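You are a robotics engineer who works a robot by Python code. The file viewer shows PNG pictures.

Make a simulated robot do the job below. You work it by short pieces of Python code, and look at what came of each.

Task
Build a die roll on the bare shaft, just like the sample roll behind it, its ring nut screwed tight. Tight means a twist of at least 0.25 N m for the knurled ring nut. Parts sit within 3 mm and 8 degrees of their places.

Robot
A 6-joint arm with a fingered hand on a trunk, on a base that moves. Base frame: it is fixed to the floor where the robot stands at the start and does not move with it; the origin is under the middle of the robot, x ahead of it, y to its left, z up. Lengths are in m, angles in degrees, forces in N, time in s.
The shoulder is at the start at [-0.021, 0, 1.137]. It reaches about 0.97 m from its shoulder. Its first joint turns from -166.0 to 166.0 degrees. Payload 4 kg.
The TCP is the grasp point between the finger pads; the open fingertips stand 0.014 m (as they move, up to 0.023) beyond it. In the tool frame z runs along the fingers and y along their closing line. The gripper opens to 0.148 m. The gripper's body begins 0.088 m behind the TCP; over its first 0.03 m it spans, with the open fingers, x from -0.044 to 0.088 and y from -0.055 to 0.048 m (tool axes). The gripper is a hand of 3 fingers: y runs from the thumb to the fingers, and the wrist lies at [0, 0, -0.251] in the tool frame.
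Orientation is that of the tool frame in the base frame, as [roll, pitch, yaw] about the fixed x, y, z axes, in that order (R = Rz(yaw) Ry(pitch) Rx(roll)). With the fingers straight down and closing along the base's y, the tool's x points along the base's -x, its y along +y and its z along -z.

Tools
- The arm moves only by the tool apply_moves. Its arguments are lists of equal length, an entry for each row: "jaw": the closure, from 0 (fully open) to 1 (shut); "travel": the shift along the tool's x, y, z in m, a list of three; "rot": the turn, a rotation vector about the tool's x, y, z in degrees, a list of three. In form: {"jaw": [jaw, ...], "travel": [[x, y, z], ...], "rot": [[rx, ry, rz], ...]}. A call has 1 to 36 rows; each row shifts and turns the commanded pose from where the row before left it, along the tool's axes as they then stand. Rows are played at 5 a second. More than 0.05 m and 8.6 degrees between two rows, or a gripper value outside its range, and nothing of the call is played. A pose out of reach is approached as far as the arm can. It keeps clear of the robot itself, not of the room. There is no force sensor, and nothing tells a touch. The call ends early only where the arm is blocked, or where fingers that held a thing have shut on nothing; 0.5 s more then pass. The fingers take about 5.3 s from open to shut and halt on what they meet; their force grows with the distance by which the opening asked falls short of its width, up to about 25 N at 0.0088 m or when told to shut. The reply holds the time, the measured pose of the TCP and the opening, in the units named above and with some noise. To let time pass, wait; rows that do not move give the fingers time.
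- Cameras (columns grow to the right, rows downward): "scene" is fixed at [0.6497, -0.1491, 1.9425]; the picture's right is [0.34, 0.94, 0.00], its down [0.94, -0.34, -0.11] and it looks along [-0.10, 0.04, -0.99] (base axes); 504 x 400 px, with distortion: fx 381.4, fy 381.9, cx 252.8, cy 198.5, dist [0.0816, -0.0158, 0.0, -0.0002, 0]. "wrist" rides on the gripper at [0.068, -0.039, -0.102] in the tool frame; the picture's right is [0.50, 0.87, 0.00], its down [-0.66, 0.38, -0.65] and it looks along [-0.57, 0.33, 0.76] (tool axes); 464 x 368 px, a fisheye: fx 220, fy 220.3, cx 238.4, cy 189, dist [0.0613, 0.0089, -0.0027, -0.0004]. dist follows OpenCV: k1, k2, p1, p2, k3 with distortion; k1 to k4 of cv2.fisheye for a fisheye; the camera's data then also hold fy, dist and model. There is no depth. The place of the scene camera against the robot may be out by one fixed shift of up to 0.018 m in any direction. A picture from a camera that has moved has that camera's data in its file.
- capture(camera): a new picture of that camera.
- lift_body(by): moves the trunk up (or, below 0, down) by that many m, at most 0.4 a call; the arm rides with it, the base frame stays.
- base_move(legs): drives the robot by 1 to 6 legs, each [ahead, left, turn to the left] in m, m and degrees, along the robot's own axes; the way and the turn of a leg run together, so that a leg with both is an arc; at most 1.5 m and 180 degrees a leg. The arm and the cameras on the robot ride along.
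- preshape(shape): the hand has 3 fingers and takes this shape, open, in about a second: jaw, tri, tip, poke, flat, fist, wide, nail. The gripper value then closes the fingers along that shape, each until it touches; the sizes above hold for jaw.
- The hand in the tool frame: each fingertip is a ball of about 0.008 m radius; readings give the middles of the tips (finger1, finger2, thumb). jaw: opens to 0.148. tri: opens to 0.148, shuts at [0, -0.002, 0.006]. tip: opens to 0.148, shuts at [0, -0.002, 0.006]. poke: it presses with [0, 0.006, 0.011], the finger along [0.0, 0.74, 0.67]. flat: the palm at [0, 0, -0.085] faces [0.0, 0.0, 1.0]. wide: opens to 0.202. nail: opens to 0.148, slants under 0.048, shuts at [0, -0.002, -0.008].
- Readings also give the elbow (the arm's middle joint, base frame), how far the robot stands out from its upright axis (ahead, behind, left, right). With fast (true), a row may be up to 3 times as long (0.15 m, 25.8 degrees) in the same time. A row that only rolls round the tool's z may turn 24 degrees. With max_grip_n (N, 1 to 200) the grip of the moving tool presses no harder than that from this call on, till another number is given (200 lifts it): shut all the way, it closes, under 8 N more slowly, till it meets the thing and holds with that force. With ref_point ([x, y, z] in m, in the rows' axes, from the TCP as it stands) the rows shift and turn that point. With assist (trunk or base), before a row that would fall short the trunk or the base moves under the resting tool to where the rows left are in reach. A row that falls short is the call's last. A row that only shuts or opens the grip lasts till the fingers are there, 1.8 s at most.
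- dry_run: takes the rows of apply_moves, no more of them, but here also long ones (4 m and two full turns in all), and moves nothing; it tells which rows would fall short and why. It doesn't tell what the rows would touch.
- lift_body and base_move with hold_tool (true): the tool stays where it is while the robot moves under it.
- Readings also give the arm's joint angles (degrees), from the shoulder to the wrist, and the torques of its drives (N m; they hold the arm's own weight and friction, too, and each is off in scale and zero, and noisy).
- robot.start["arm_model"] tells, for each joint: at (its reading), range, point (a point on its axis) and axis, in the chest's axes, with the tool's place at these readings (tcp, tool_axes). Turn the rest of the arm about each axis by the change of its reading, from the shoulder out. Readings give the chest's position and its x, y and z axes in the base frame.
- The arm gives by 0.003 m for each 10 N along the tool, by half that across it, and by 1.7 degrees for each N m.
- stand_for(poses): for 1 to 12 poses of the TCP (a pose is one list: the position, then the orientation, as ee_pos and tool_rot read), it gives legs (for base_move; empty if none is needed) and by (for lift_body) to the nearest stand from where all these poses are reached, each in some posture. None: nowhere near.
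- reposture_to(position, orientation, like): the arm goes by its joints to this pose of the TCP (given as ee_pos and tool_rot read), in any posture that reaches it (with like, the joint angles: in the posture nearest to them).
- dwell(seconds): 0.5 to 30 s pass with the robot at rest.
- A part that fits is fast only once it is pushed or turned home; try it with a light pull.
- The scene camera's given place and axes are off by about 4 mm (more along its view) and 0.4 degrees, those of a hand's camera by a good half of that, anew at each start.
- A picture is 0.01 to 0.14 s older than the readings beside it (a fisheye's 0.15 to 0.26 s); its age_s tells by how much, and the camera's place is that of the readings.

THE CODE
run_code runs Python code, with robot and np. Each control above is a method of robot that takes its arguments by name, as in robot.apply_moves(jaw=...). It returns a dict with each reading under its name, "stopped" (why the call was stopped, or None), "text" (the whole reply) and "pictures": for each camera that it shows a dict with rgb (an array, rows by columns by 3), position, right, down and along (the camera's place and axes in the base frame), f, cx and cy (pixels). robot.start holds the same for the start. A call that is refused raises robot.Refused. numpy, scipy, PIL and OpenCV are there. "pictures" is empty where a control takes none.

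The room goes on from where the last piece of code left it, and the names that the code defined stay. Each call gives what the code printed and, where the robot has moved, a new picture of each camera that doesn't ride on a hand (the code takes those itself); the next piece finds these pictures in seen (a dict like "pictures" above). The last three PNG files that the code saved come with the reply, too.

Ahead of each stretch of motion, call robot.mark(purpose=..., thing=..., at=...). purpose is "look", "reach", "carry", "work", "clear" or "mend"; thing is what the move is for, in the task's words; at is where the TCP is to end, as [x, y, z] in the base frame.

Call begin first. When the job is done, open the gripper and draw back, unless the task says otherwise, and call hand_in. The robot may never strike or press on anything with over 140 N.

Request:
begin()

```text
The code runs in /workdir/runs/start0.
t: 0.0
ee_pos: [0.3914, 0.1596, 1.2852]
tool_rot: [180.0, 0.2, 180.0]
width: 0.1477
shape: jaw
fingertips: [[0.0709, 0.0411, 0.0063], [-0.0709, 0.0413, 0.0058], [0.0001, -0.0823, 0.0058]]
joint angles: [-23.9, 2.5, 0.0, 81.7, -2.8, 89.4, -66.2]
joint torques: [-1.07, -12.65, -0.02, -6.48, 0.07, -0.01, 0.02]
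elbow: [0.0734, 0.0225, 1.5041]
trunk travel left (down, up): [-0.286, 0.031]
robot x, y, heading: [0.0007, -0.0006, 0.1]
stands out: [0.474, 0.269, 0.361, 0.26]
chest position: [-0.0498, -0.0005, 1.1414]
chest axes: [[0.9928, 0.0, -0.1198], [0.0, 1.0, 0.0], [0.1198, 0.0, 0.9928]]
at 0 s; pictures: scene
```

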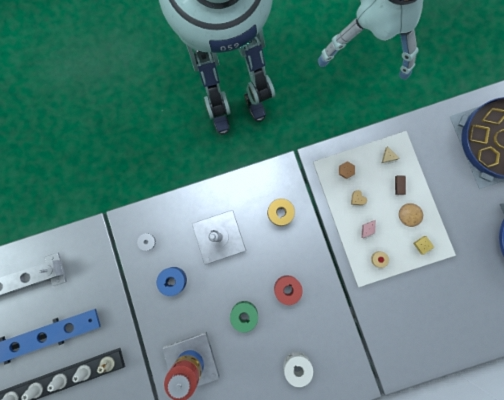

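```python
import cv2, json
from PIL import Image
s=robot.start
for k,v in s.items():
    if k not in('pictures','text'): print(k,v)
for c,p in s['pictures'].items():
    print(c,{k:(v if k!='rgb' else v.shape) for k,v in p.items()})
p=s['pictures']['scene']
im=Image.fromarray(p['rgb']).crop((110,160,370,400)).resize((1170,1080),Image.BICUBIC); im.save('a.png')
r=robot.capture(camera='wrist')
print(r.keys())
w=r['pictures']['wrist']
print({k:(v if k!='rgb' else v.shape) for k,v in w.items()})
Image.fromarray(w['rgb']).resize((928,736),Image.BICUBIC).save('b.png')
```

```text
stopped None
t 0.0
ee_pos [0.3914, 0.1596, 1.2852]
tool_rot [180.0, 0.2, 180.0]
width 0.1477
shape jaw
fingertips [[0.0709, 0.0411, 0.0063], [-0.0709, 0.0413, 0.0058], [0.0001, -0.0823, 0.0058]]
joint angles [-23.9, 2.5, 0.0, 81.7, -2.8, 89.4, -66.2]
joint torques [-1.07, -12.65, -0.02, -6.48, 0.07, -0.01, 0.02]
elbow [0.0734, 0.0225, 1.5041]
trunk travel left (down, up) [-0.286, 0.031]
robot x, y, heading [0.0007, -0.0006, 0.1]
stands out [0.474, 0.269, 0.361, 0.26]
chest position [-0.0498, -0.0005, 1.1414]
chest axes [[0.9928, 0.0, -0.1198], [0.0, 1.0, 0.0], [0.1198, 0.0, 0.9928]]
arm_model {'at': [-23.91, 2.53, 0.0, 81.72, -2.8, 89.4, -66.2], 'range': [[-164.0, 164.0], [-84.0, 118.0], [0.0, 0.0], [2.0, 147.0], [-164.0, 164.0], [-115.0, 115.0], [-172.0, 172.0]], 'point': [[0.03, 0.0, -0.1675], [0.03, 0.0, 0.0], [0.0345, 0.002, 0.1122], [0.0798, 0.0221, 0.3724], [0.1769, 0.0651, 0.4213], [0.3907, 0.1599, 0.4448], [0.3992, 0.1599, 0.3753]], 'axis': [[0.0, 0.0, -1.0], [-0.4053, 0.9142, 0.0], [0.0, 0.0, 0.0], [-0.4053, 0.9142, 0.0], [0.9096, 0.4032, 0.1002], [-0.4003, 0.9151, -0.0486], [0.1208, 0.0001, -0.9927]], 'slides': [False, False, False, False, False, False, False], 'tcp': [0.421, 0.1599, 0.196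], 'tool_axes': [[-0.9927, 0.0003, -0.1208], [0.0003, 1.0, 0.0002], [0.1208, 0.0001, -0.9927]]}
scene {'position': array([ 0.6497, -0.1491,  1.9425]), 'right': array([0.3406, 0.9402, 0.    ]), 'down': array([ 0.935 , -0.3387, -0.1051]), 'along': array([-0.0989,  0.0358, -0.9945]), 'f': 381.4, 'cx': 252.8, 'cy': 198.5, 'fy': 381.9, 'dist': array([ 0.0816, -0.0158,  0.    , -0.0002,  0.    ]), 'model': 'radial', 'age_s': 0.124, 'rgb': (400, 504, 3)}
wrist {'position': array([0.3218, 0.1209, 1.3865]), 'right': array([-0.5003,  0.8659, -0.0012]), 'down': array([0.6539, 0.3786, 0.6551]), 'along': array([ 0.5677,  0.3269, -0.7556]), 'f': 220.0, 'cx': 238.4, 'cy': 189.0, 'fy': 220.3, 'dist': array([ 0.0613,  0.0089, -0.0027, -0.0004]), 'model': 'fisheye', 'age_s': 0.175, 'rgb': (368, 464, 3)}
dict_keys(['stopped', 'text', 'taken', 'pictures'])
{'position': array([0.3218, 0.1209, 1.3865]), 'right': array([-0.5003,  0.8659, -0.0012]), 'down': array([0.6539, 0.3786, 0.6551]), 'along': array([ 0.5677,  0.3269, -0.7556]), 'f': 220.0, 'cx': 238.4, 'cy': 189.0, 'fy': 220.3, 'dist': array([ 0.0613,  0.0089, -0.0027, -0.0004]), 'model': 'fisheye', 'age_s': 0.175, 'rgb': (368, 464, 3)}
at 0 s; pictures: a.png, b.png
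```

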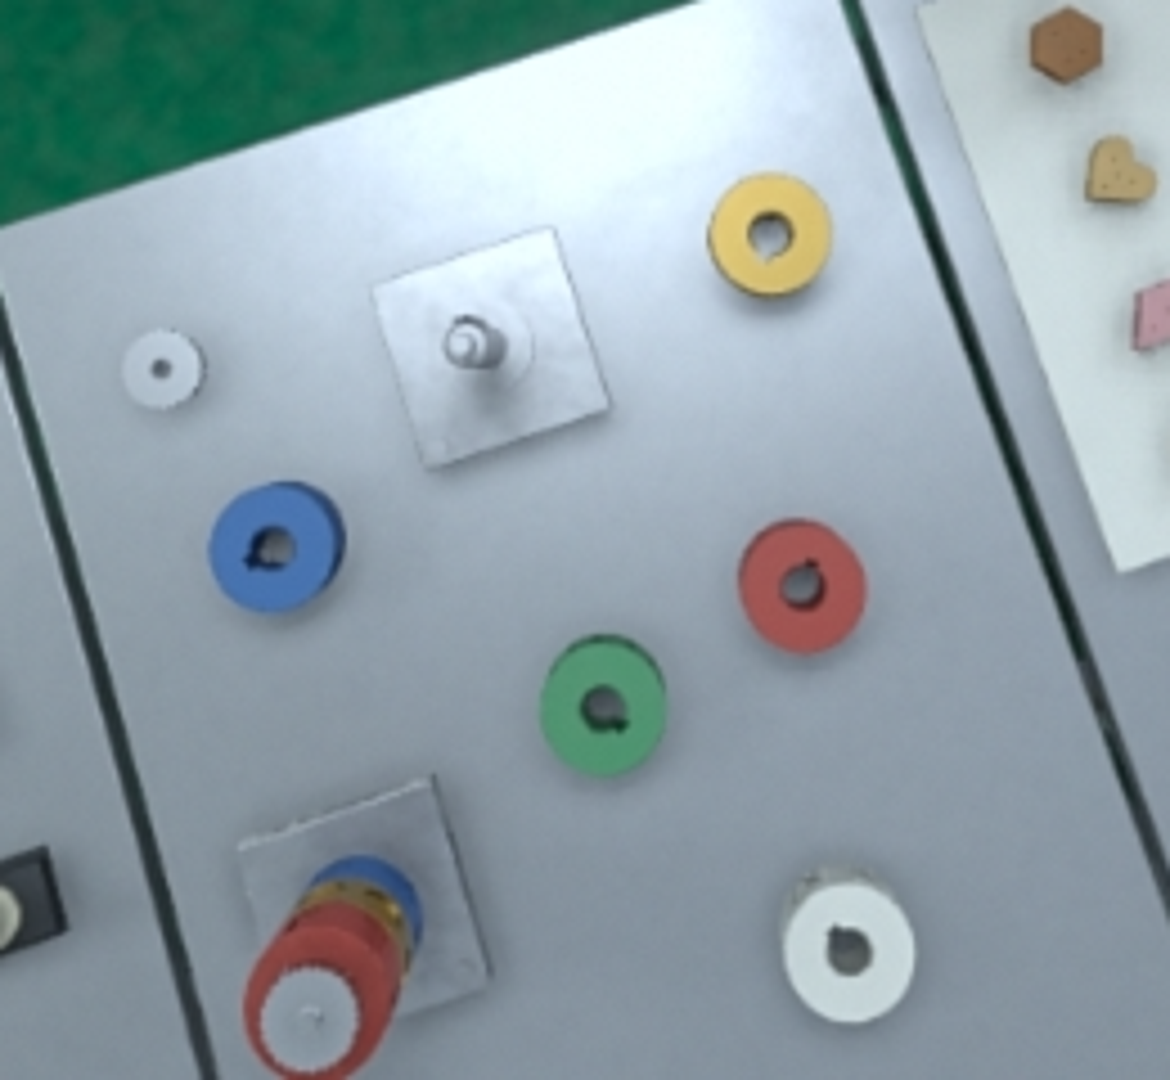

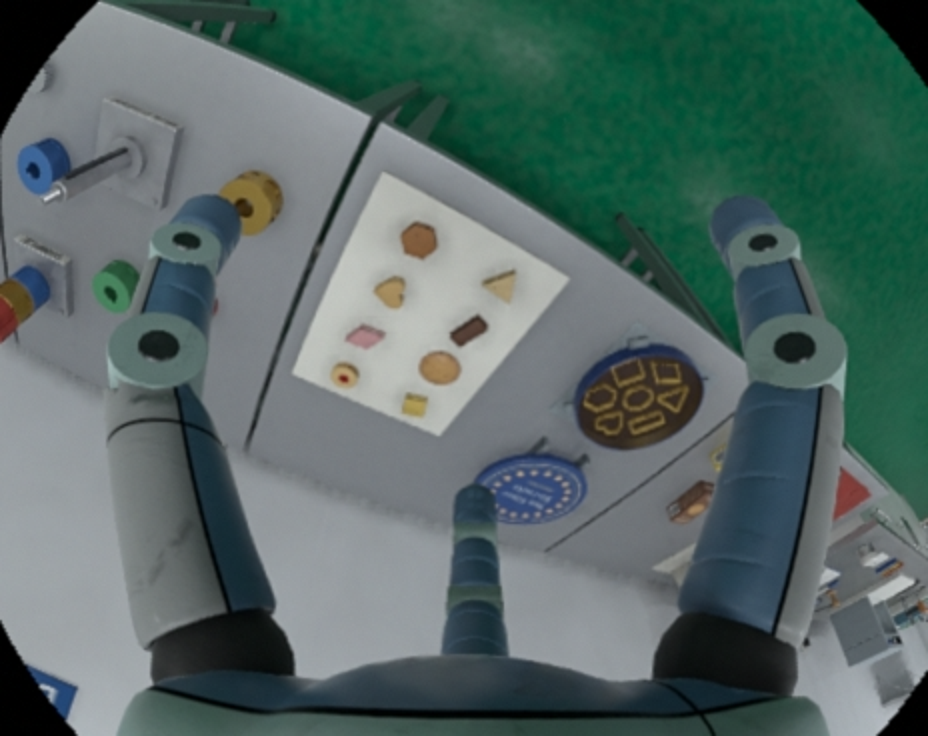

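```python
from scipy.spatial.transform import Rotation as Rot
from scipy.optimize import least_squares
def K(p): return np.array([[p['f'],0,p['cx']],[0,p['fy'],p['cy']],[0,0,1.]])
def Rc(p):
    M=np.array([p['right'],p['down'],p['along']],float)
    U,_,Vt=np.linalg.svd(M); return U@Vt
def rays(p,uv):
    uv=np.array(uv,float).reshape(-1,1,2)
    if p['model']=='fisheye':
        x=(uv[:,0,0]-p['cx'])/p['f']; y=(uv[:,0,1]-p['cy'])/p['fy']
        rd=np.hypot(x,y); th=rd.copy(); k=p['dist']
        for _ in range(20):
            t2=th*th
            th=th-(th*(1+k[0]*t2+k[1]*t2**2+k[2]*t2**3+k[3]*t2**4)-rd)/(1+3*k[0]*t2+5*k[1]*t2**2+7*k[2]*t2**3+9*k[3]*t2**4)
        s_=np.sin(th)/np.maximum(rd,1e-9)
        d=np.c_[x*s_,y*s_,np.cos(th)]
    else:
        n=cv2.undistortPoints(uv,K(p),np.array(p['dist'],float)).reshape(-1,2)
        d=np.c_[n,np.ones(len(n))]
    d=d@Rc(p); return d/np.linalg.norm(d,axis=1)[:,None]
def proj(p,X):
    X=np.array(X,float).reshape(-1,3); c=(X-p['position'])@Rc(p).T
    k=p['dist']
    if p['model']=='fisheye':
        r=np.hypot(c[:,0],c[:,1]); th=np.arctan2(r,c[:,2]); t2=th*th
        rd=th*(1+k[0]*t2+k[1]*t2**2+k[2]*t2**3+k[3]*t2**4)/np.maximum(r,1e-12)
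        return np.c_[p['cx']+p['f']*rd*c[:,0],p['cy']+p['fy']*rd*c[:,1]]
    x=c[:,0]/c[:,2]; y=c[:,1]/c[:,2]; r2=x*x+y*y; g=1+k[0]*r2+k[1]*r2*r2+k[4]*r2**3
    xd=x*g+2*k[2]*x*y+k[3]*(r2+2*x*x); yd=y*g+k[2]*(r2+2*y*y)+2*k[3]*x*y
    return np.c_[p['cx']+p['f']*xd,p['cy']+p['fy']*yd]
def onz(p,uv,z):
    d=rays(p,uv); t=(z-p['position'][2])/d[:,2]; return p['position']+d*t[:,None]
def tri(obs):
    A=np.zeros((3,3)); b=np.zeros(3)
    for p,uv in obs:
        d=rays(p,uv)[0]; M=np.eye(3)-np.outer(d,d); A+=M; b+=M@p['position']
    X=np.linalg.solve(A,b)
    return X,[np.round(proj(p,X)[0]-uv,1) for p,uv in obs]
def cap(cam,n=6):
    ps=[robot.capture(camera=cam)['pictures'][cam] for _ in range(n)]
    p=dict(ps[-1]); p['rgb']=np.mean([q['rgb'] for q in ps],0)
    for k in('position','right','down','along'): p[k]=np.mean([q[k] for q in ps],0)
    return p
def zoom(p,box,sc,name=None,gain=1.0,pts=None,lines=None):
    x0,y0,x1,y1=box
    a=np.clip(p['rgb'][y0:y1,x0:x1].astype(np.float32)*gain,0,255)
    a=np.clip(cv2.resize(a,None,fx=sc,fy=sc,interpolation=cv2.INTER_CUBIC),0,255).astype(np.uint8).copy()
    T=lambda q:(np.array(q,float).reshape(-1,2)-[x0,y0]+.5)*sc-.5
    if pts is not None:
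        for u,v in T(pts): cv2.circle(a,(int(round(u)),int(round(v))),2,(255,0,255),-1)
    if lines is not None:
        for L in lines: cv2.polylines(a,[np.round(T(L)*16).astype(np.int32)],False,(255,0,255),1,cv2.LINE_AA,4)
    if name: Image.fromarray(a).save(name)
    return a
S0=cap('scene',12); W0=cap('wrist',12)
zoom(W0,(0,20,160,180),7,'b.png',1.3)
zoom(S0,(185,200,255,270),14,'a.png')
zoom(S0,(155,325,230,400),14,'c.png',1.2)
print(robot.capture(camera='scene')['text'])
```

```text
taken
at 0 s; pictures: b.png, a.png, c.png
```

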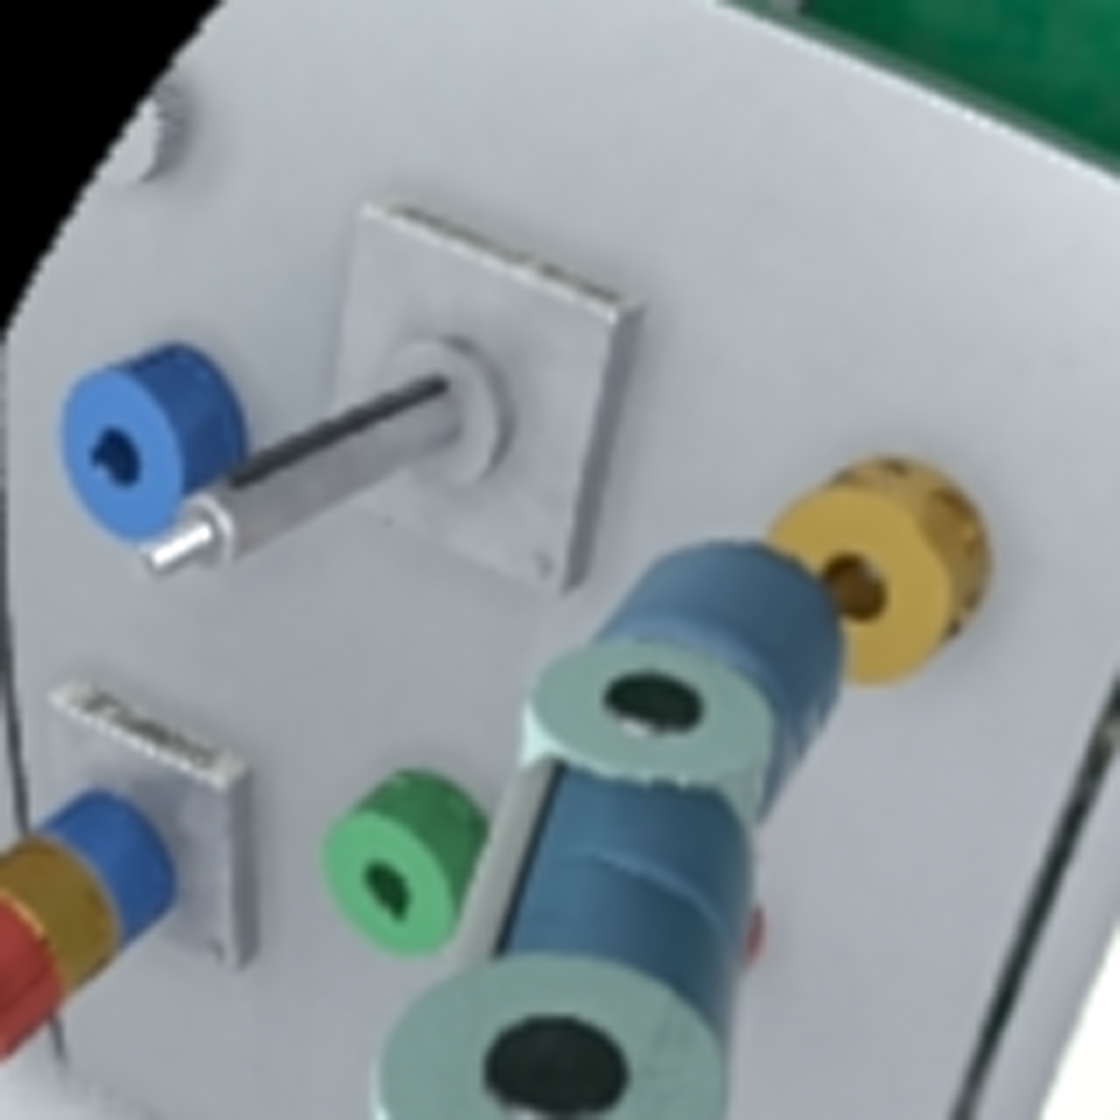

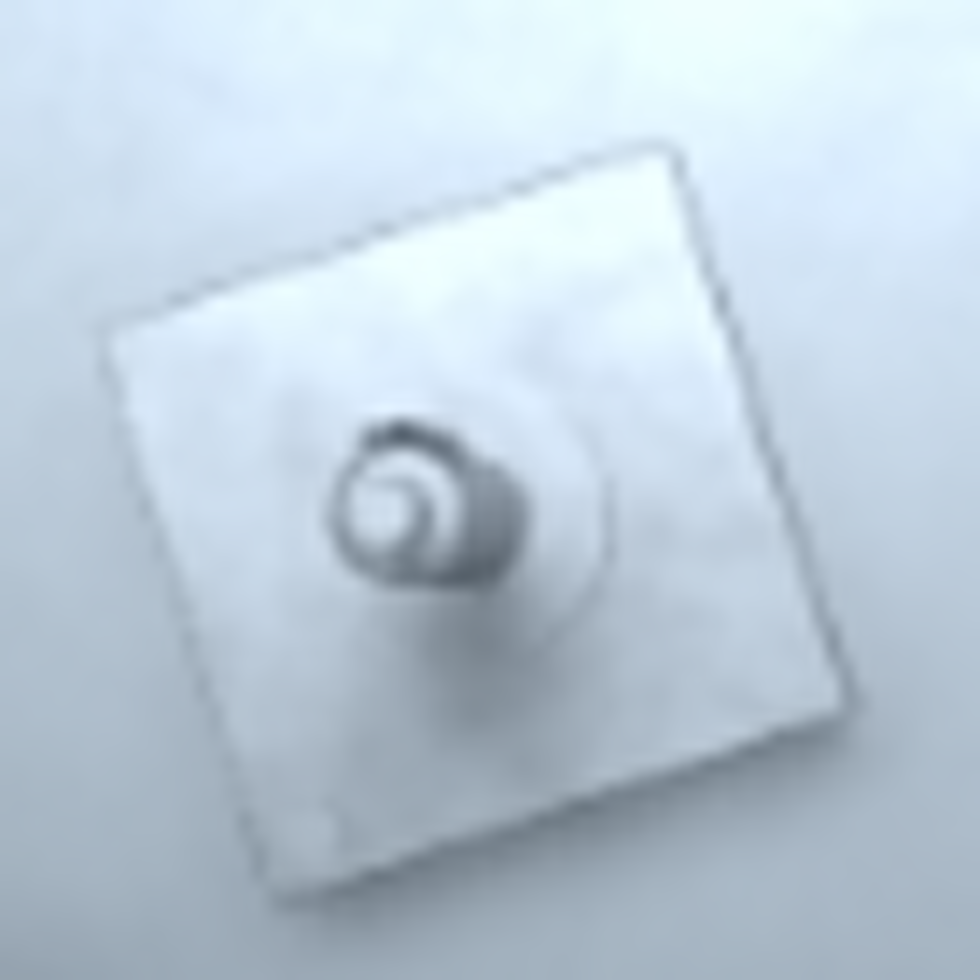

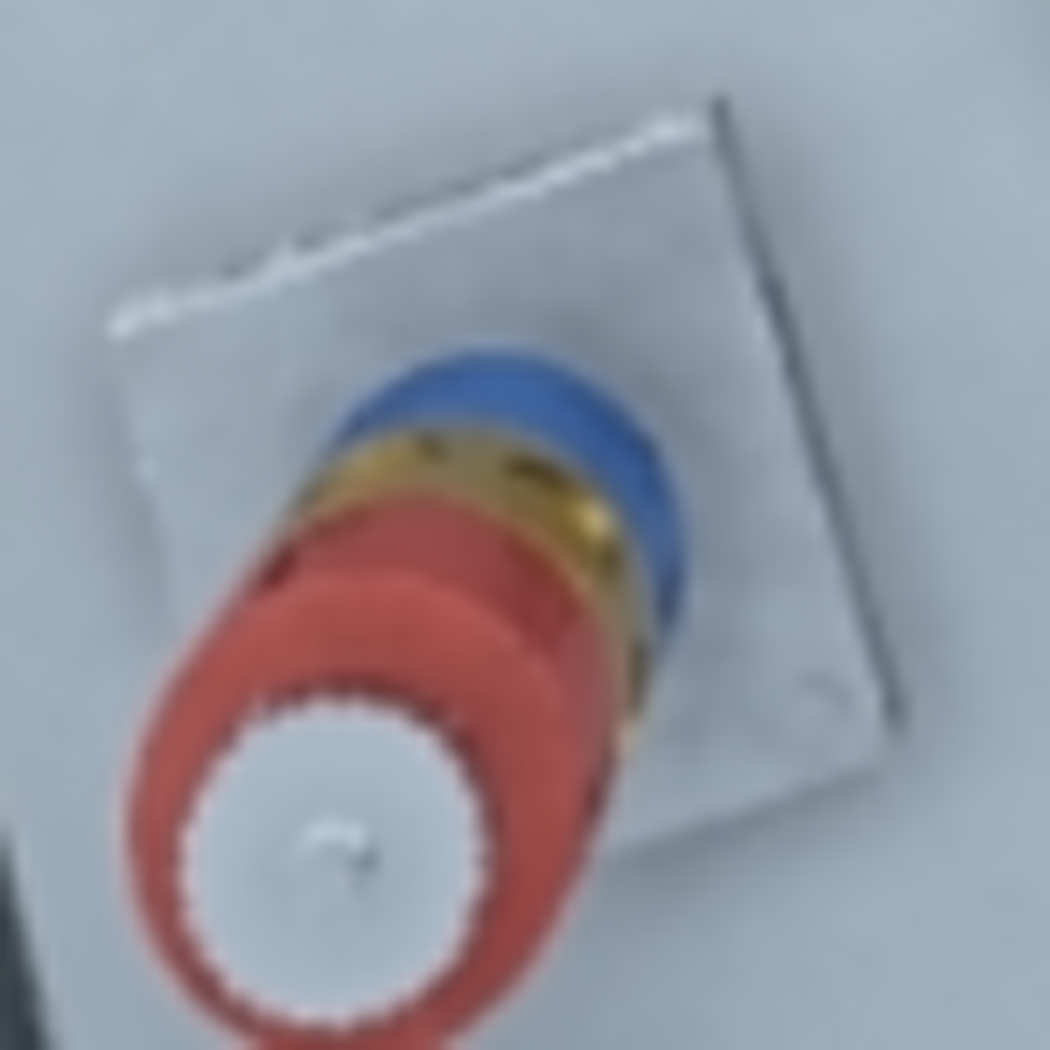

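```python
def unz(box,sc,q): return (np.array(q,float)+.5)/sc-.5+np.array(box[:2])
wb=lambda q:unz((0,20),7,q); sa=lambda q:unz((185,200),14,q); sc_=lambda q:unz((155,325),14,q); s1=lambda q:unz((110,160),4.5,q)
for n,a,b in [('plate FR',sa((103,335)),wb((365,212))),('plate FL',sa((670,143)),wb((615,322))),('plate BL',sa((852,700)),wb((560,590))),
 ('stud top',sa((378,515)),wb((153,560))),('shoulder',sa((400,513)),wb((208,530))),('blue',s1((271,549)),wb((120,455))),('yellow',s1((770,234)),wb((857,588))),('green',s1((603,708)),wb((386,887))),
 ('samp FR',sc_((110,340)),wb((52,697))),('samp FL',sc_((715,135)),wb((228,785)))]:
    X,e=tri([(S0,a),(W0,b)]); print(n,X.round(4),e)
```

```text
plate FR [ 0.549  -0.2968  0.863 ] [array([-0.5, -0.3]), array([0.3, 0.6])]
plate FL [ 0.552  -0.1765  0.8659] [array([-0.4, -0.2]), array([0.3, 0.5])]
plate BL [ 0.6684 -0.1809  0.8626] [array([-1. , -0.4]), array([0.6, 0.9])]
stud top [ 0.6089 -0.241   1.0237] [array([-0.6, -0.3]), array([0.4, 0.6])]
shoulder [ 0.6087 -0.2399  0.9993] [array([-0.7, -0.4]), array([0.5, 0.7])]
blue [ 0.6785 -0.4014  0.8823] [array([-0.9, -0.5]), array([0.5, 0.8])]
yellow [ 0.6042 -0.0516  0.881 ] [array([-0.6, -0.2]), array([0.4, 0.6])]
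green [ 0.8342 -0.2446  0.8858] [array([-0.9, -0.3]), array([0.5, 0.6])]
samp FR [ 0.84   -0.4799  0.8605] [array([-0.9, -0.4]), array([0.4, 0.6])]
samp FL [ 0.8446 -0.3601  0.8595] [array([-1.3, -0.5]), array([0.7, 0.9])]
at 0 s; pictures: none, as the robot has not moved
```

```python
def rect(p,c,z,half,n=400,gain=1.0):
    # top view: up = +x, left = +y
    g=(np.arange(n)+.5)/n*2*half-half
    U,V=np.meshgrid(g,g)
    X=np.c_[(c[0]-V).ravel(),(c[1]-U).ravel(),np.full(n*n,z)]
    uv=proj(p,X).astype(np.float32)
    a=cv2.remap(p['rgb'].astype(np.float32),uv[:,0].reshape(n,n),uv[:,1].reshape(n,n),cv2.INTER_CUBIC)
    return np.clip(a*gain,0,255).astype(np.uint8)
P0={'blue':onz(S0,s1((271,549)),.887)[0],'yellow':onz(S0,s1((770,234)),.887)[0],'red':onz(S0,s1((803,588)),.887)[0],'nut':onz(S0,s1((161,369)),.865)[0],
'green':onz(S0,s1((603,708)),.887)[0],'white':onz(S0,s1((850,953)),.887)[0]}
for k,v in P0.items(): print(k,v.round(4))
ims=[rect(S0,v,v[2],.05) for v in P0.values()]
Image.fromarray(np.vstack([np.hstack(ims[:3]),np.hstack(ims[3:])])).save('a.png')
Image.fromarray(rect(S0,(0.72,-0.24),0.862,.35,1000)).save('b.png')
print(onz(S0,sc_((335,862)),1.015))
```

```text
blue [ 0.6804 -0.3985  0.887 ]
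yellow [ 0.6054 -0.0508  0.887 ]
red [ 0.8112 -0.1064  0.887 ]
nut [ 0.5541 -0.4329  0.865 ]
green [ 0.8355 -0.2426  0.887 ]
white [ 1.0123 -0.1533  0.887 ]
[[ 0.90360411 -0.42126821  1.015     ]]
at 0 s; pictures: a.png, b.png
```

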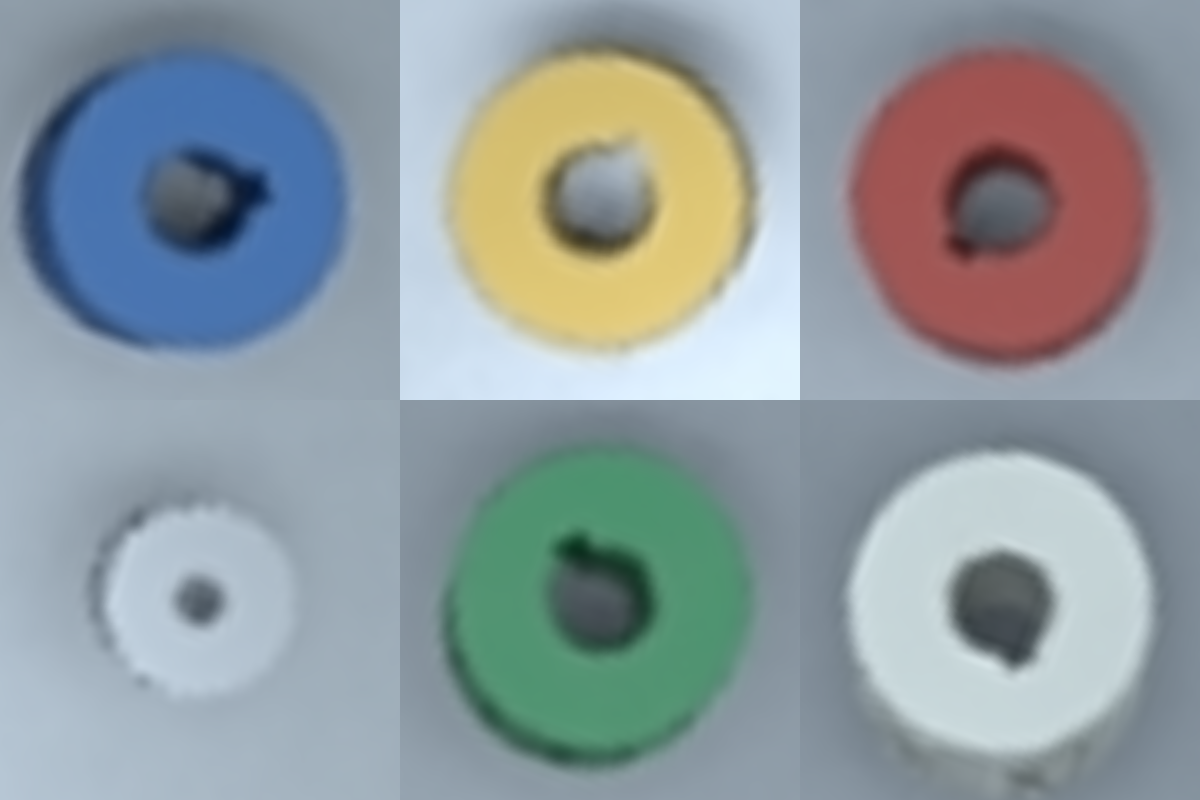

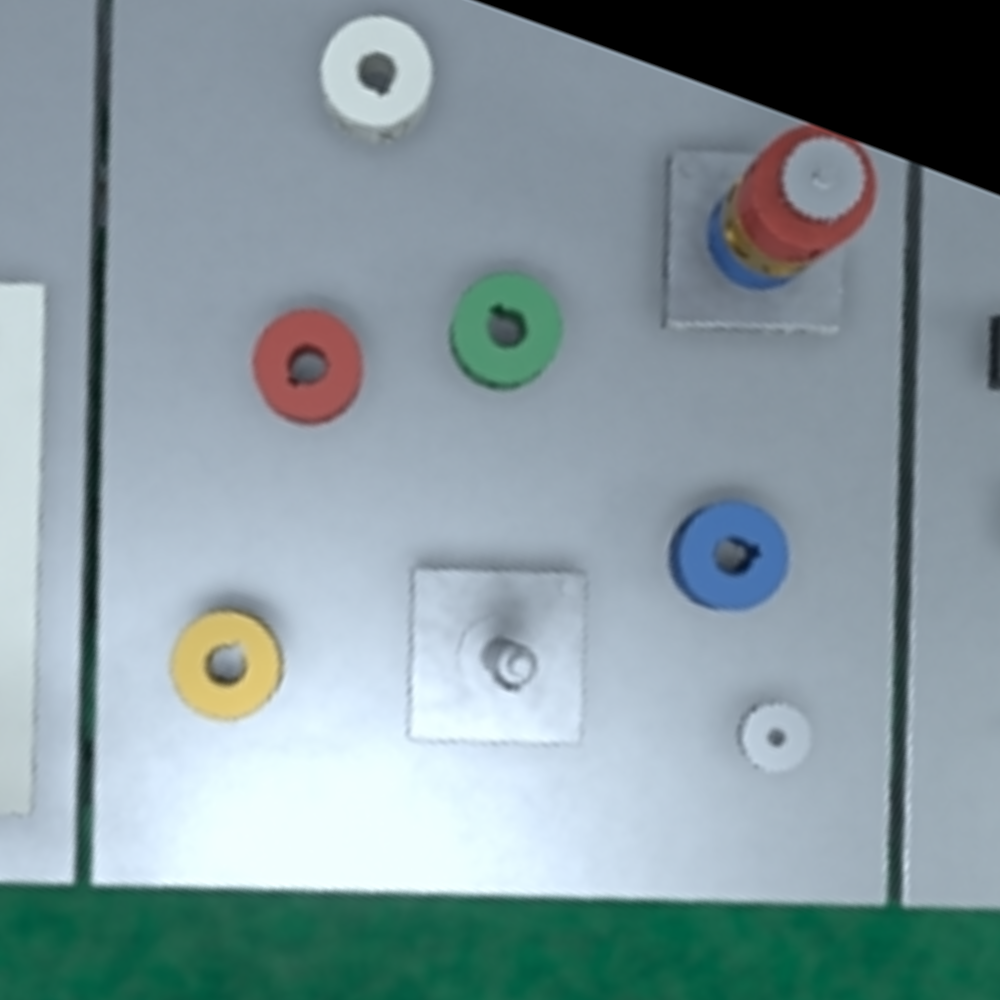

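```python
def pose(x,y,z,psi): return [x,y,z,180,0,((180+psi+180)%360)-180]
poses=[pose(.68,-.40,.885,20),pose(.68,-.40,1.09,0),pose(.605,-.05,.885,70),pose(.811,-.106,.885,-120),pose(.78,-.12,1.05,-120),pose(.554,-.433,.865,0),pose(.609,-.24,1.12,-85),pose(.609,-.24,.94,-85)]
r=robot.stand_for(poses=poses); print(r)
print(onz(S0,[(222,132),(258,120)],0.03), onz(S0,[(235,52)],0.9), onz(S0,[(235,52)],0.7))
print(onz(S0,[(107,212),(295,152)],0.85))
zoom(S0,(130,0,440,160),4,'a.png',1.3)
```

```text
{'stopped': None, 'text': 'legs: [[0.225, -0.15, 0.0]]\nby: 0.0', 'legs': [[0.225, -0.15, 0.0]], 'by': 0.0, 'pictures': {}}
[[ 0.08429854 -0.11205766  0.03      ]
 [ 0.08796667  0.08279072  0.03      ]] [[ 0.13737257 -0.01707611  0.9       ]] [[0.03908434 0.00825222 0.7       ]]
[[ 0.43639004 -0.51174479  0.85      ]
 [ 0.45511114  0.05206771  0.85      ]]
at 0 s; pictures: scene, a.png
```

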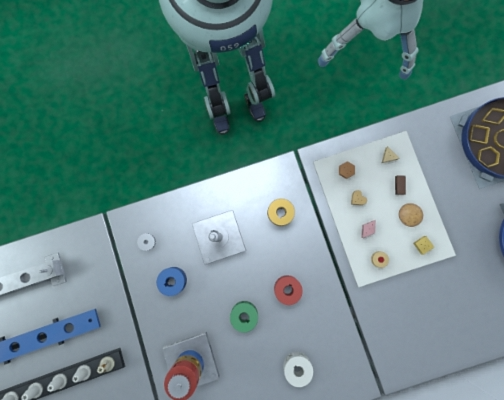

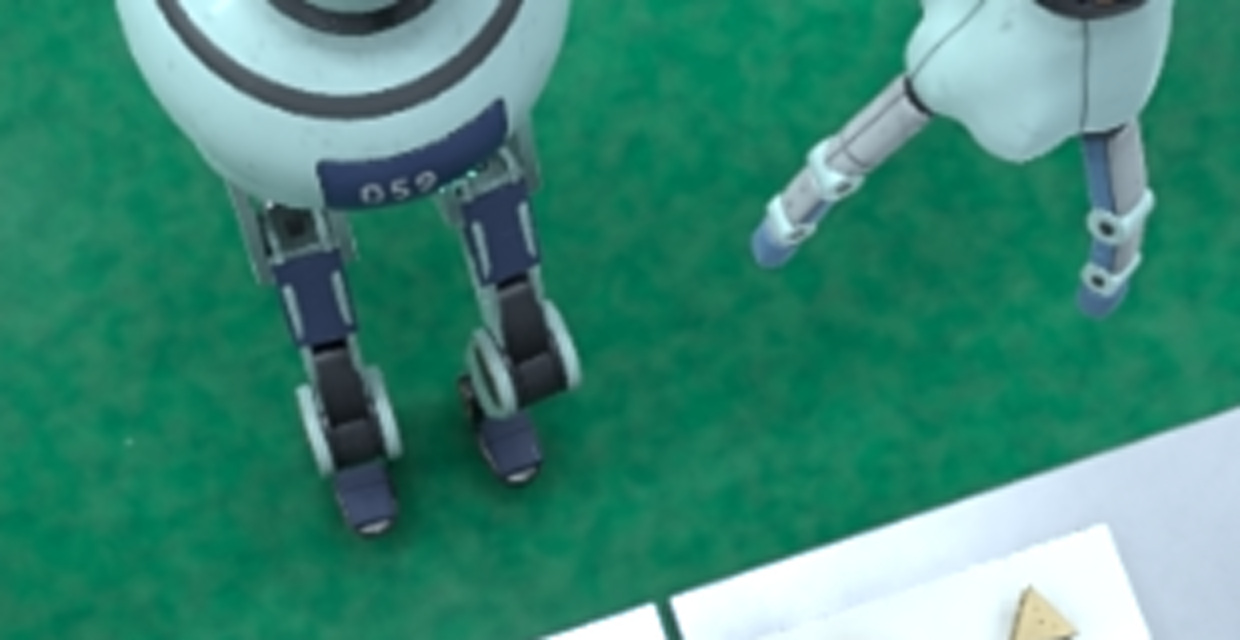

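```python
robot.mark(purpose='reach',thing='blue die ring',at=[0.601,-0.01,1.285])
r=robot.base_move(legs=[[0.21,-0.17,0.0]])
print(r['text']); last=r
print(r['pictures'].keys())
W1=cap('wrist',8)
zoom(W1,(0,0,464,368),2.5,'a.png',1.2)
```

```text
t: 2.2
ee_pos: [0.5968, -0.0064, 1.2846]
tool_rot: [180.0, 0.2, -179.9]
width: 0.1477
shape: jaw
fingertips: [[0.0709, 0.0411, 0.0063], [-0.0709, 0.0413, 0.0058], [0.0001, -0.0823, 0.0058]]
joint angles: [-23.9, 2.5, 0.0, 81.7, -2.8, 89.4, -66.2]
joint torques: [-1.31, -12.5, -0.12, -6.64, -0.05, -0.01, 0.05]
elbow: [0.2801, -0.147, 1.5019]
trunk travel left (down, up): [-0.285, 0.031]
robot x, y, heading: [0.2101, -0.168, 0.1]
stands out: [0.472, 0.27, 0.362, 0.26]
chest position: [0.1549, -0.1675, 1.1405]
chest axes: [[0.9929, 0.0015, -0.119], [-0.0016, 1.0, -0.0007], [0.119, 0.0009, 0.9929]]
dict_keys([])
at 2 s; pictures: scene, a.png
```

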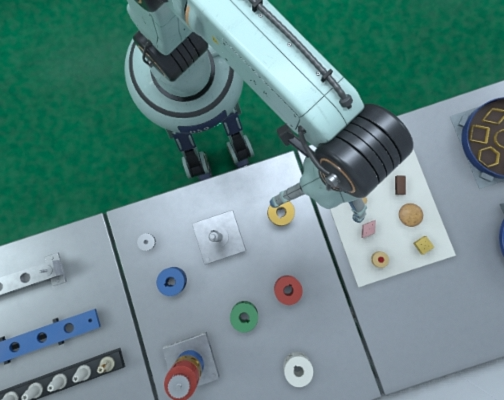

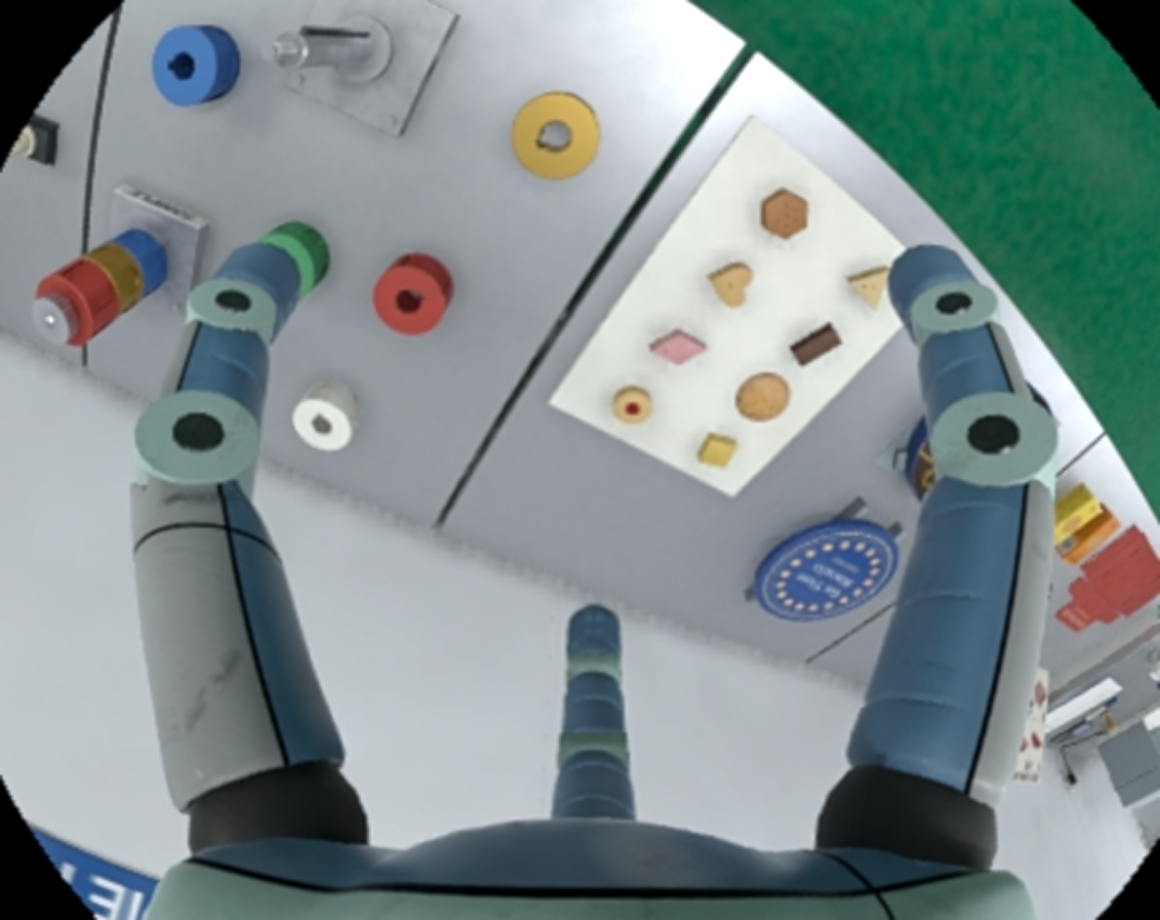

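```python
def Rpsi(psi): return Rot.from_euler('xyz',[180,0,180+psi],degrees=True)
def meas(r): return np.array(r['ee_pos'],float),Rot.from_euler('xyz',r['tool_rot'],degrees=True)
def psi_of(R):
    x=R.as_matrix()[:,0]; return np.degrees(np.arctan2(-x[1],-x[0]))
cmd={'p':meas(last)[0],'R':meas(last)[1],'jaw':0.0,'psi':psi_of(meas(last)[1])}
def rows_from(ps,Rs,jaws):
    p,R=cmd['p'],cmd['R']; T=[];Q=[]
    for q,S in zip(ps,Rs):
        T.append([float(v) for v in R.inv().apply(q-p)]); Q.append([float(v) for v in (R.inv()*S).as_rotvec(degrees=True)]); p,R=q,S
    return dict(jaw=[float(j) for j in jaws],travel=T,rot=Q)
def show(r):
    p,R=meas(r); print('t',r['t'],'pos',p,'psi',round(psi_of(R),2),'rot',r['tool_rot'],'w',r['width'],'stopped',r['stopped'],'| meas-cmd mm',((p-cmd['p'])*1e3).round(1))
    print('   q',r['joint angles'],'tau',r['joint torques'],'tips',r['fingertips'],'chest',r['chest position'])
def play(ps,psis,jaws,dry=False,quiet=False,**kw):
    global last
    ps=[np.array(q,float) for q in ps]; Rs=[TILT*Rpsi(a) for a in psis]
    rows=rows_from(ps,Rs,jaws)
    if dry: print(robot.dry_run(**rows)['text']); return
    r=robot.apply_moves(**rows,**kw); last=r
    cmd.update(p=ps[-1],R=Rs[-1],jaw=jaws[-1],psi=psis[-1])
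    if not quiet or r['stopped']: show(r)
    if r['stopped']: print(r['text'])
    return r
TILT=Rot.identity()
def ease(n):
    t=np.arange(1,n+1)/n; return 0.5*t+0.5*(t*t*(3-2*t))
def go(p,psi=None,jaw=None,via=None,step=.035,dpsi=6.7,n=None,**kw):
    # straight or Bezier (via = control points) path with eased speed
    p=np.array(p,float); psi=cmd['psi'] if psi is None else psi; jaw=cmd['jaw'] if jaw is None else jaw
    C=[cmd['p']]+[np.array(v,float) for v in (via or [])]+[p]
    u=np.linspace(0,1,400)[:,None]; B=[np.tile(c,(400,1)) for c in C]
    while len(B)>1: B=[(1-u)*a+u*b for a,b in zip(B[:-1],B[1:])]
    B=B[0]; L=np.r_[0,np.cumsum(np.linalg.norm(np.diff(B,axis=0),axis=1))]+np.arange(400)*1e-12
    if n is None: n=max(1,int(np.ceil(max(L[-1]/step,abs(psi-cmd['psi'])/dpsi))))
    e=ease(n)
    ps=np.c_[[np.interp(e*L[-1],L,B[:,i]) for i in range(3)]].T
    return play(list(ps),list(cmd['psi']+(psi-cmd['psi'])*e),list(cmd['jaw']+(jaw-cmd['jaw'])*np.arange(1,n+1)/n),**kw)
VIEWS={'W0':(W0,robot.start),'W1':(W1,last)}
def look(name,n=8,save='a.png',gain=1.15):
    W=cap('wrist',n); VIEWS[name]=(W,last)
    if save: zoom(W,(0,0,464,368),2.5,save,gain)
    return W
robot.mark(purpose='reach',thing='blue die ring',at=[0.625,-0.24,1.10])
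go([0.625,-0.24,1.10],psi=0,dry=True)
r=go([0.625,-0.24,1.10],psi=0)
print(r['pictures'].keys())
W2=look('W2')
```

```text
every row is in reach
fingertips at the last pose, as now bent (base frame): [[0.554, -0.2, 1.095], [0.696, -0.2, 1.094], [0.625, -0.323, 1.094]]
t 4.4 pos [ 0.6235 -0.2396  1.1018] psi 0.1 rot [179.8, -0.1, -179.9] w 0.1477 stopped None | meas-cmd mm [-1.5  0.4  1.8]
   q [10.2, 6.7, 0.0, 106.6, 1.6, 60.0, -101.0] tau [0.14, -13.14, 0.11, -6.6, -0.02, -0.08, 0.08] tips [[0.0709, 0.0411, 0.0063], [-0.0709, 0.0413, 0.0058], [0.0001, -0.0823, 0.0058]] chest [0.1576, -0.1689, 1.141]
dict_keys([])
at 4 s; pictures: scene, a.png
```

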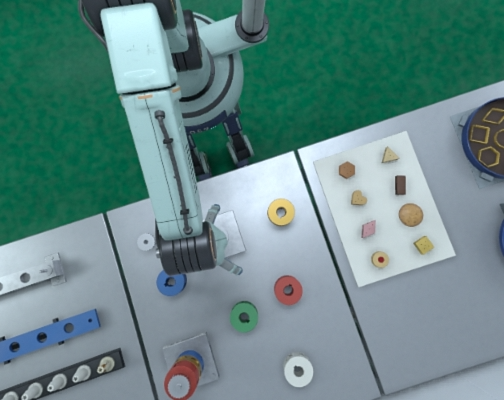

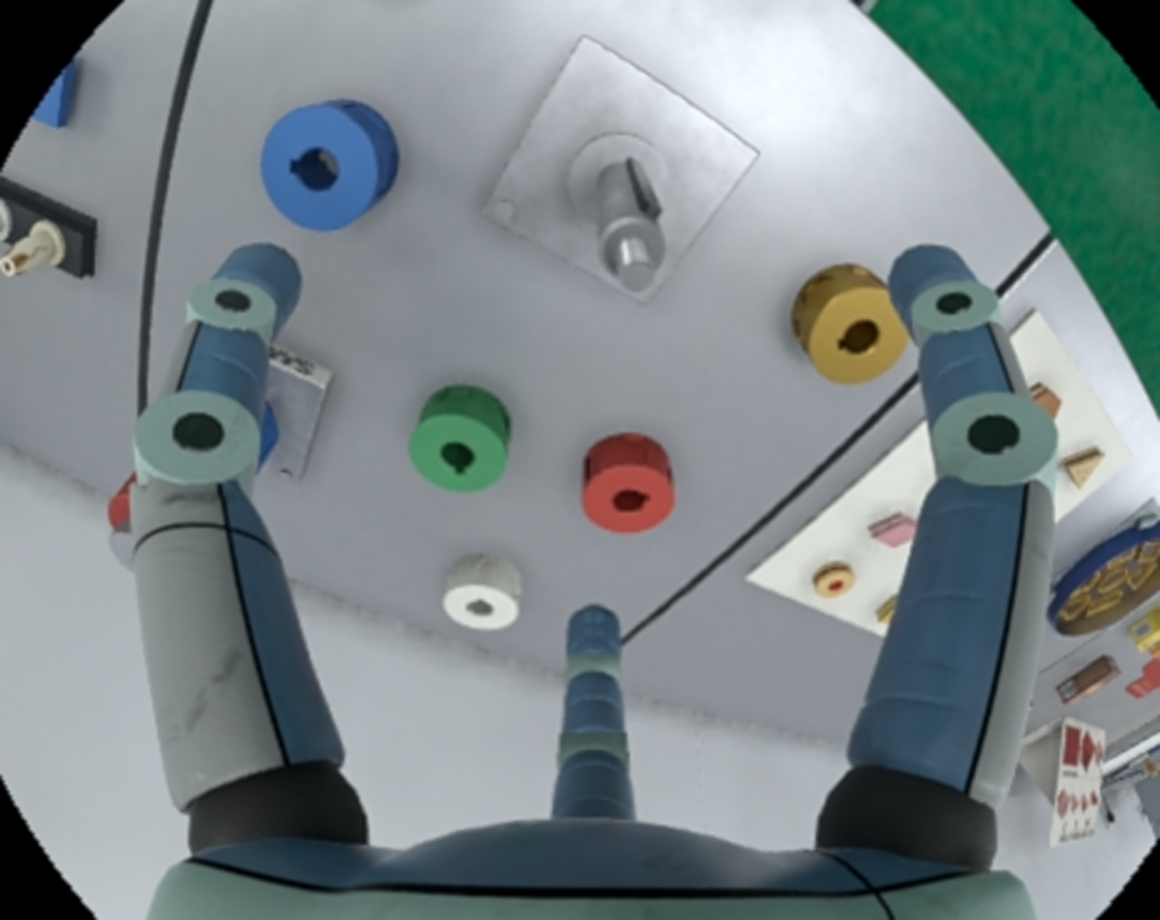

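```python
zoom(W2,(215,45,290,130),13,'a.png',1.2)
zoom(W1,(0,60,100,150),11,'b.png',1.3)
zoom(W2,(95,30,170,100),13,'c.png',1.3)
f=lambda q:unz((0,0),2.5,q)
for n,o in [('blue',[(W0,wb((120,455))),(W1,f((182,66))),(W2,f((318,168)))]),('yellow',[(W0,wb((857,588))),(W1,f((555,136))),(W2,f((861,335)))]),
 ('red',[(W1,f((409,300))),(W2,f((628,499)))]),('stud',[(W0,wb((153,560))),(W1,f((270,50))),(W2,f((636,274)))])]:
    X,e=tri(o); print(n,X.round(4),e)
```

```text
blue [ 0.6707 -0.3955  0.889 ] [array([ 0.3, -0.3]), array([-0.7, -0.1]), array([0.5, 0.6])]
yellow [ 0.5969 -0.049   0.8877] [array([ 0.8, -0.6]), array([-1.4, -0.1]), array([0.6, 1.1])]
red [ 0.8056 -0.1034  0.8799] [array([-0.4,  0.4]), array([ 0.5, -0.5])]
stud [ 0.6025 -0.236   1.0286] [array([ 0.5, -0.4]), array([-1.2,  0.6]), array([ 1.3, -0.2])]
at 4 s; pictures: a.png, b.png, c.png
```

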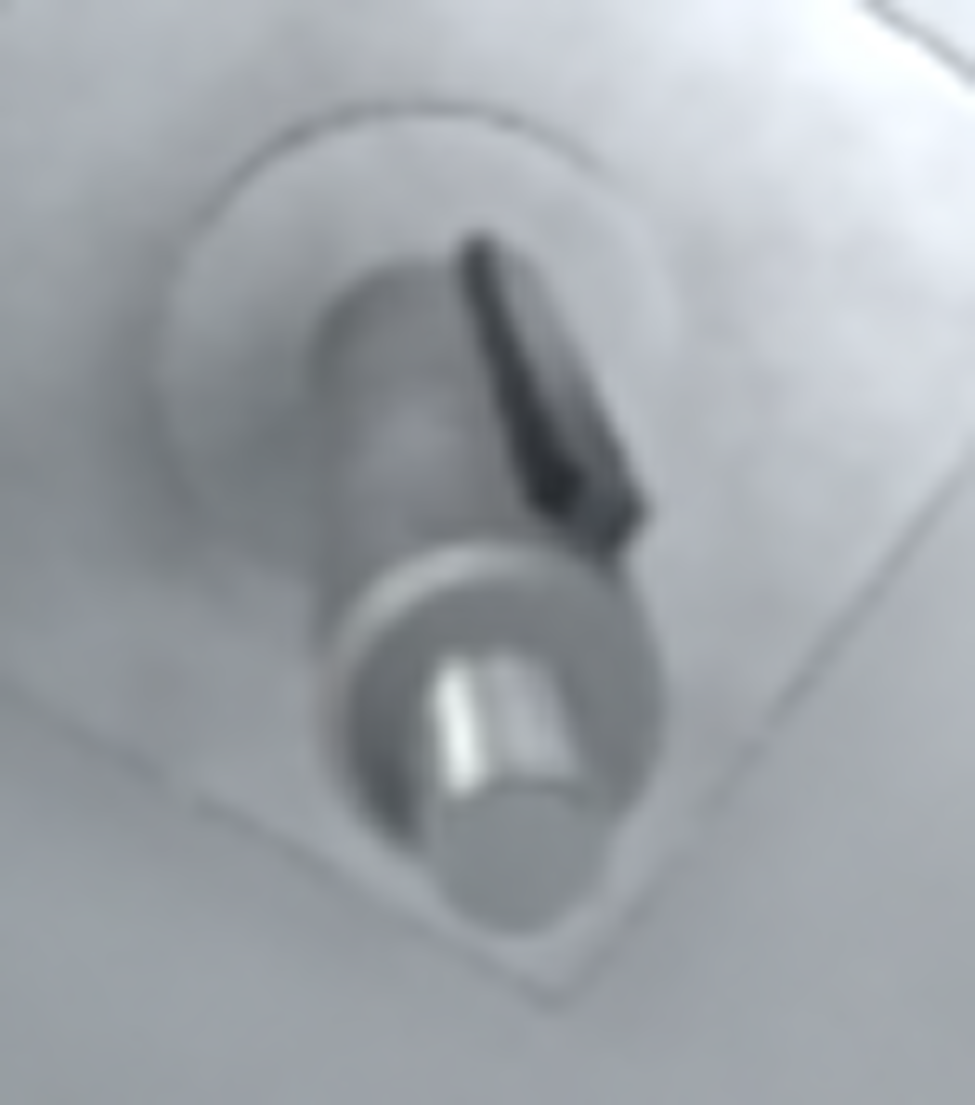

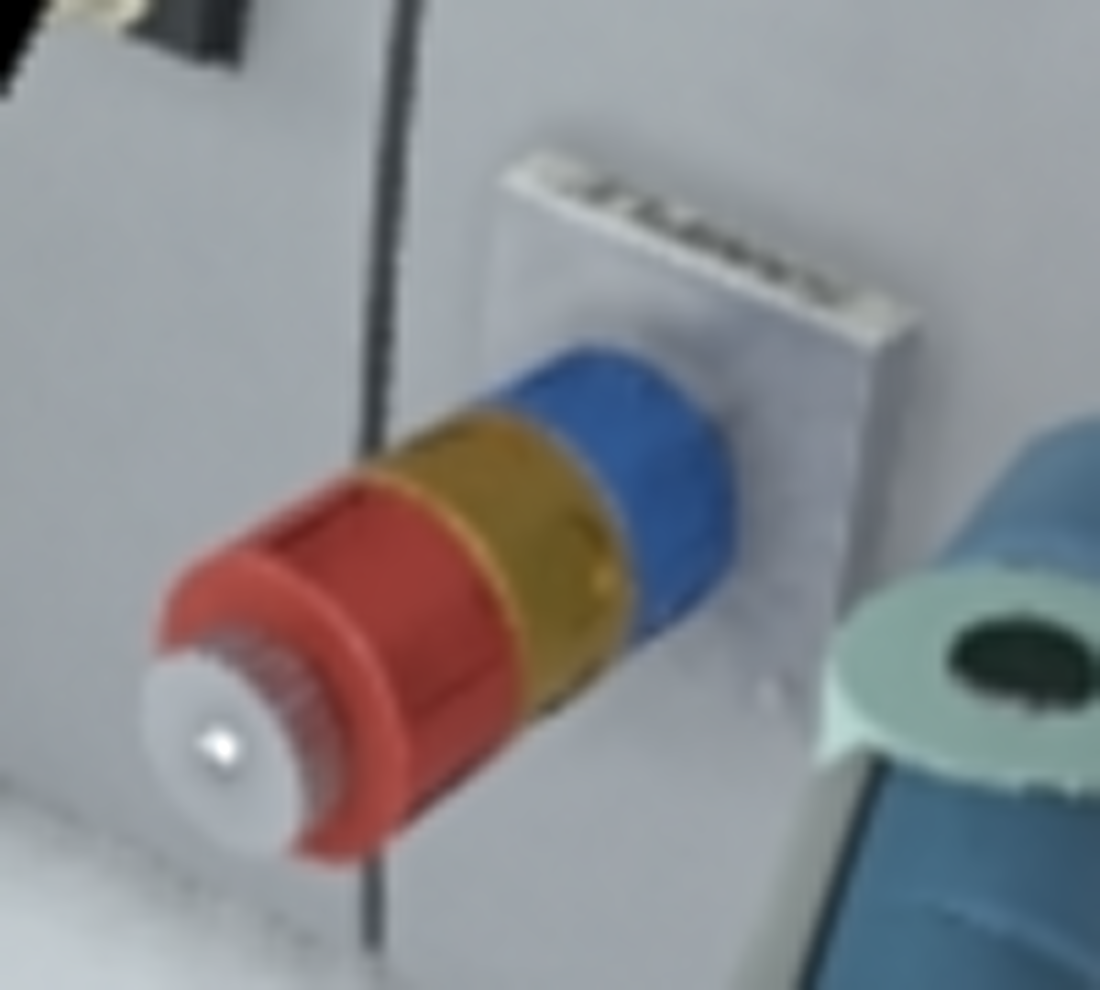

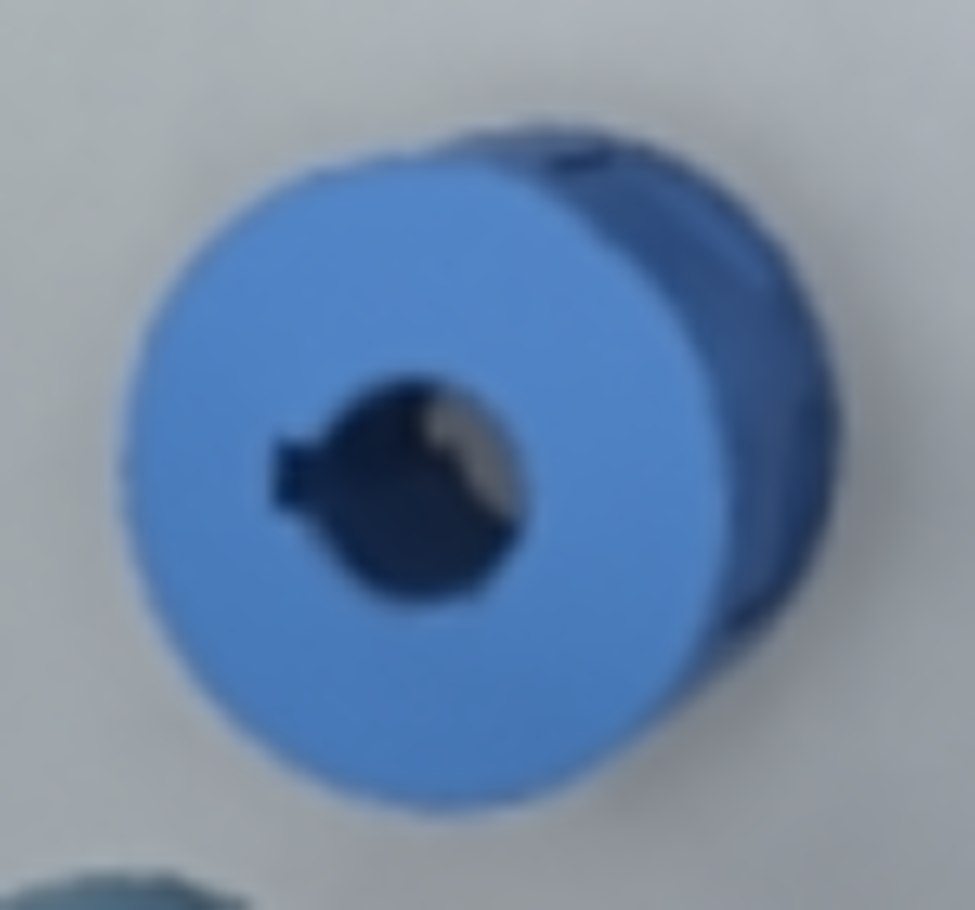

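```python
robot.mark(purpose='reach',thing='blue die ring',at=[0.672,-0.396,0.945])
r=go([0.672,-0.396,0.945],psi=-8,jaw=0.25,via=[[0.668,-0.385,1.08]])
W3=look('W3')
```

```text
t 6.6 pos [ 0.6705 -0.396   0.9451] psi -8.0 rot [180.0, -0.3, 172.0] w 0.1084 stopped None | meas-cmd mm [-1.5  0.   0.1]
   q [25.9, 32.0, 0.0, 95.9, 4.2, 46.4, -110.6] tau [0.43, -20.49, -0.04, -5.2, 0.0, -0.09, 0.09] tips [[0.0553, 0.0303, 0.0062], [-0.0549, 0.0311, 0.0064], [-0.0001, -0.0633, 0.0055]] chest [0.1574, -0.1688, 1.141]
at 7 s; pictures: scene, a.png
```

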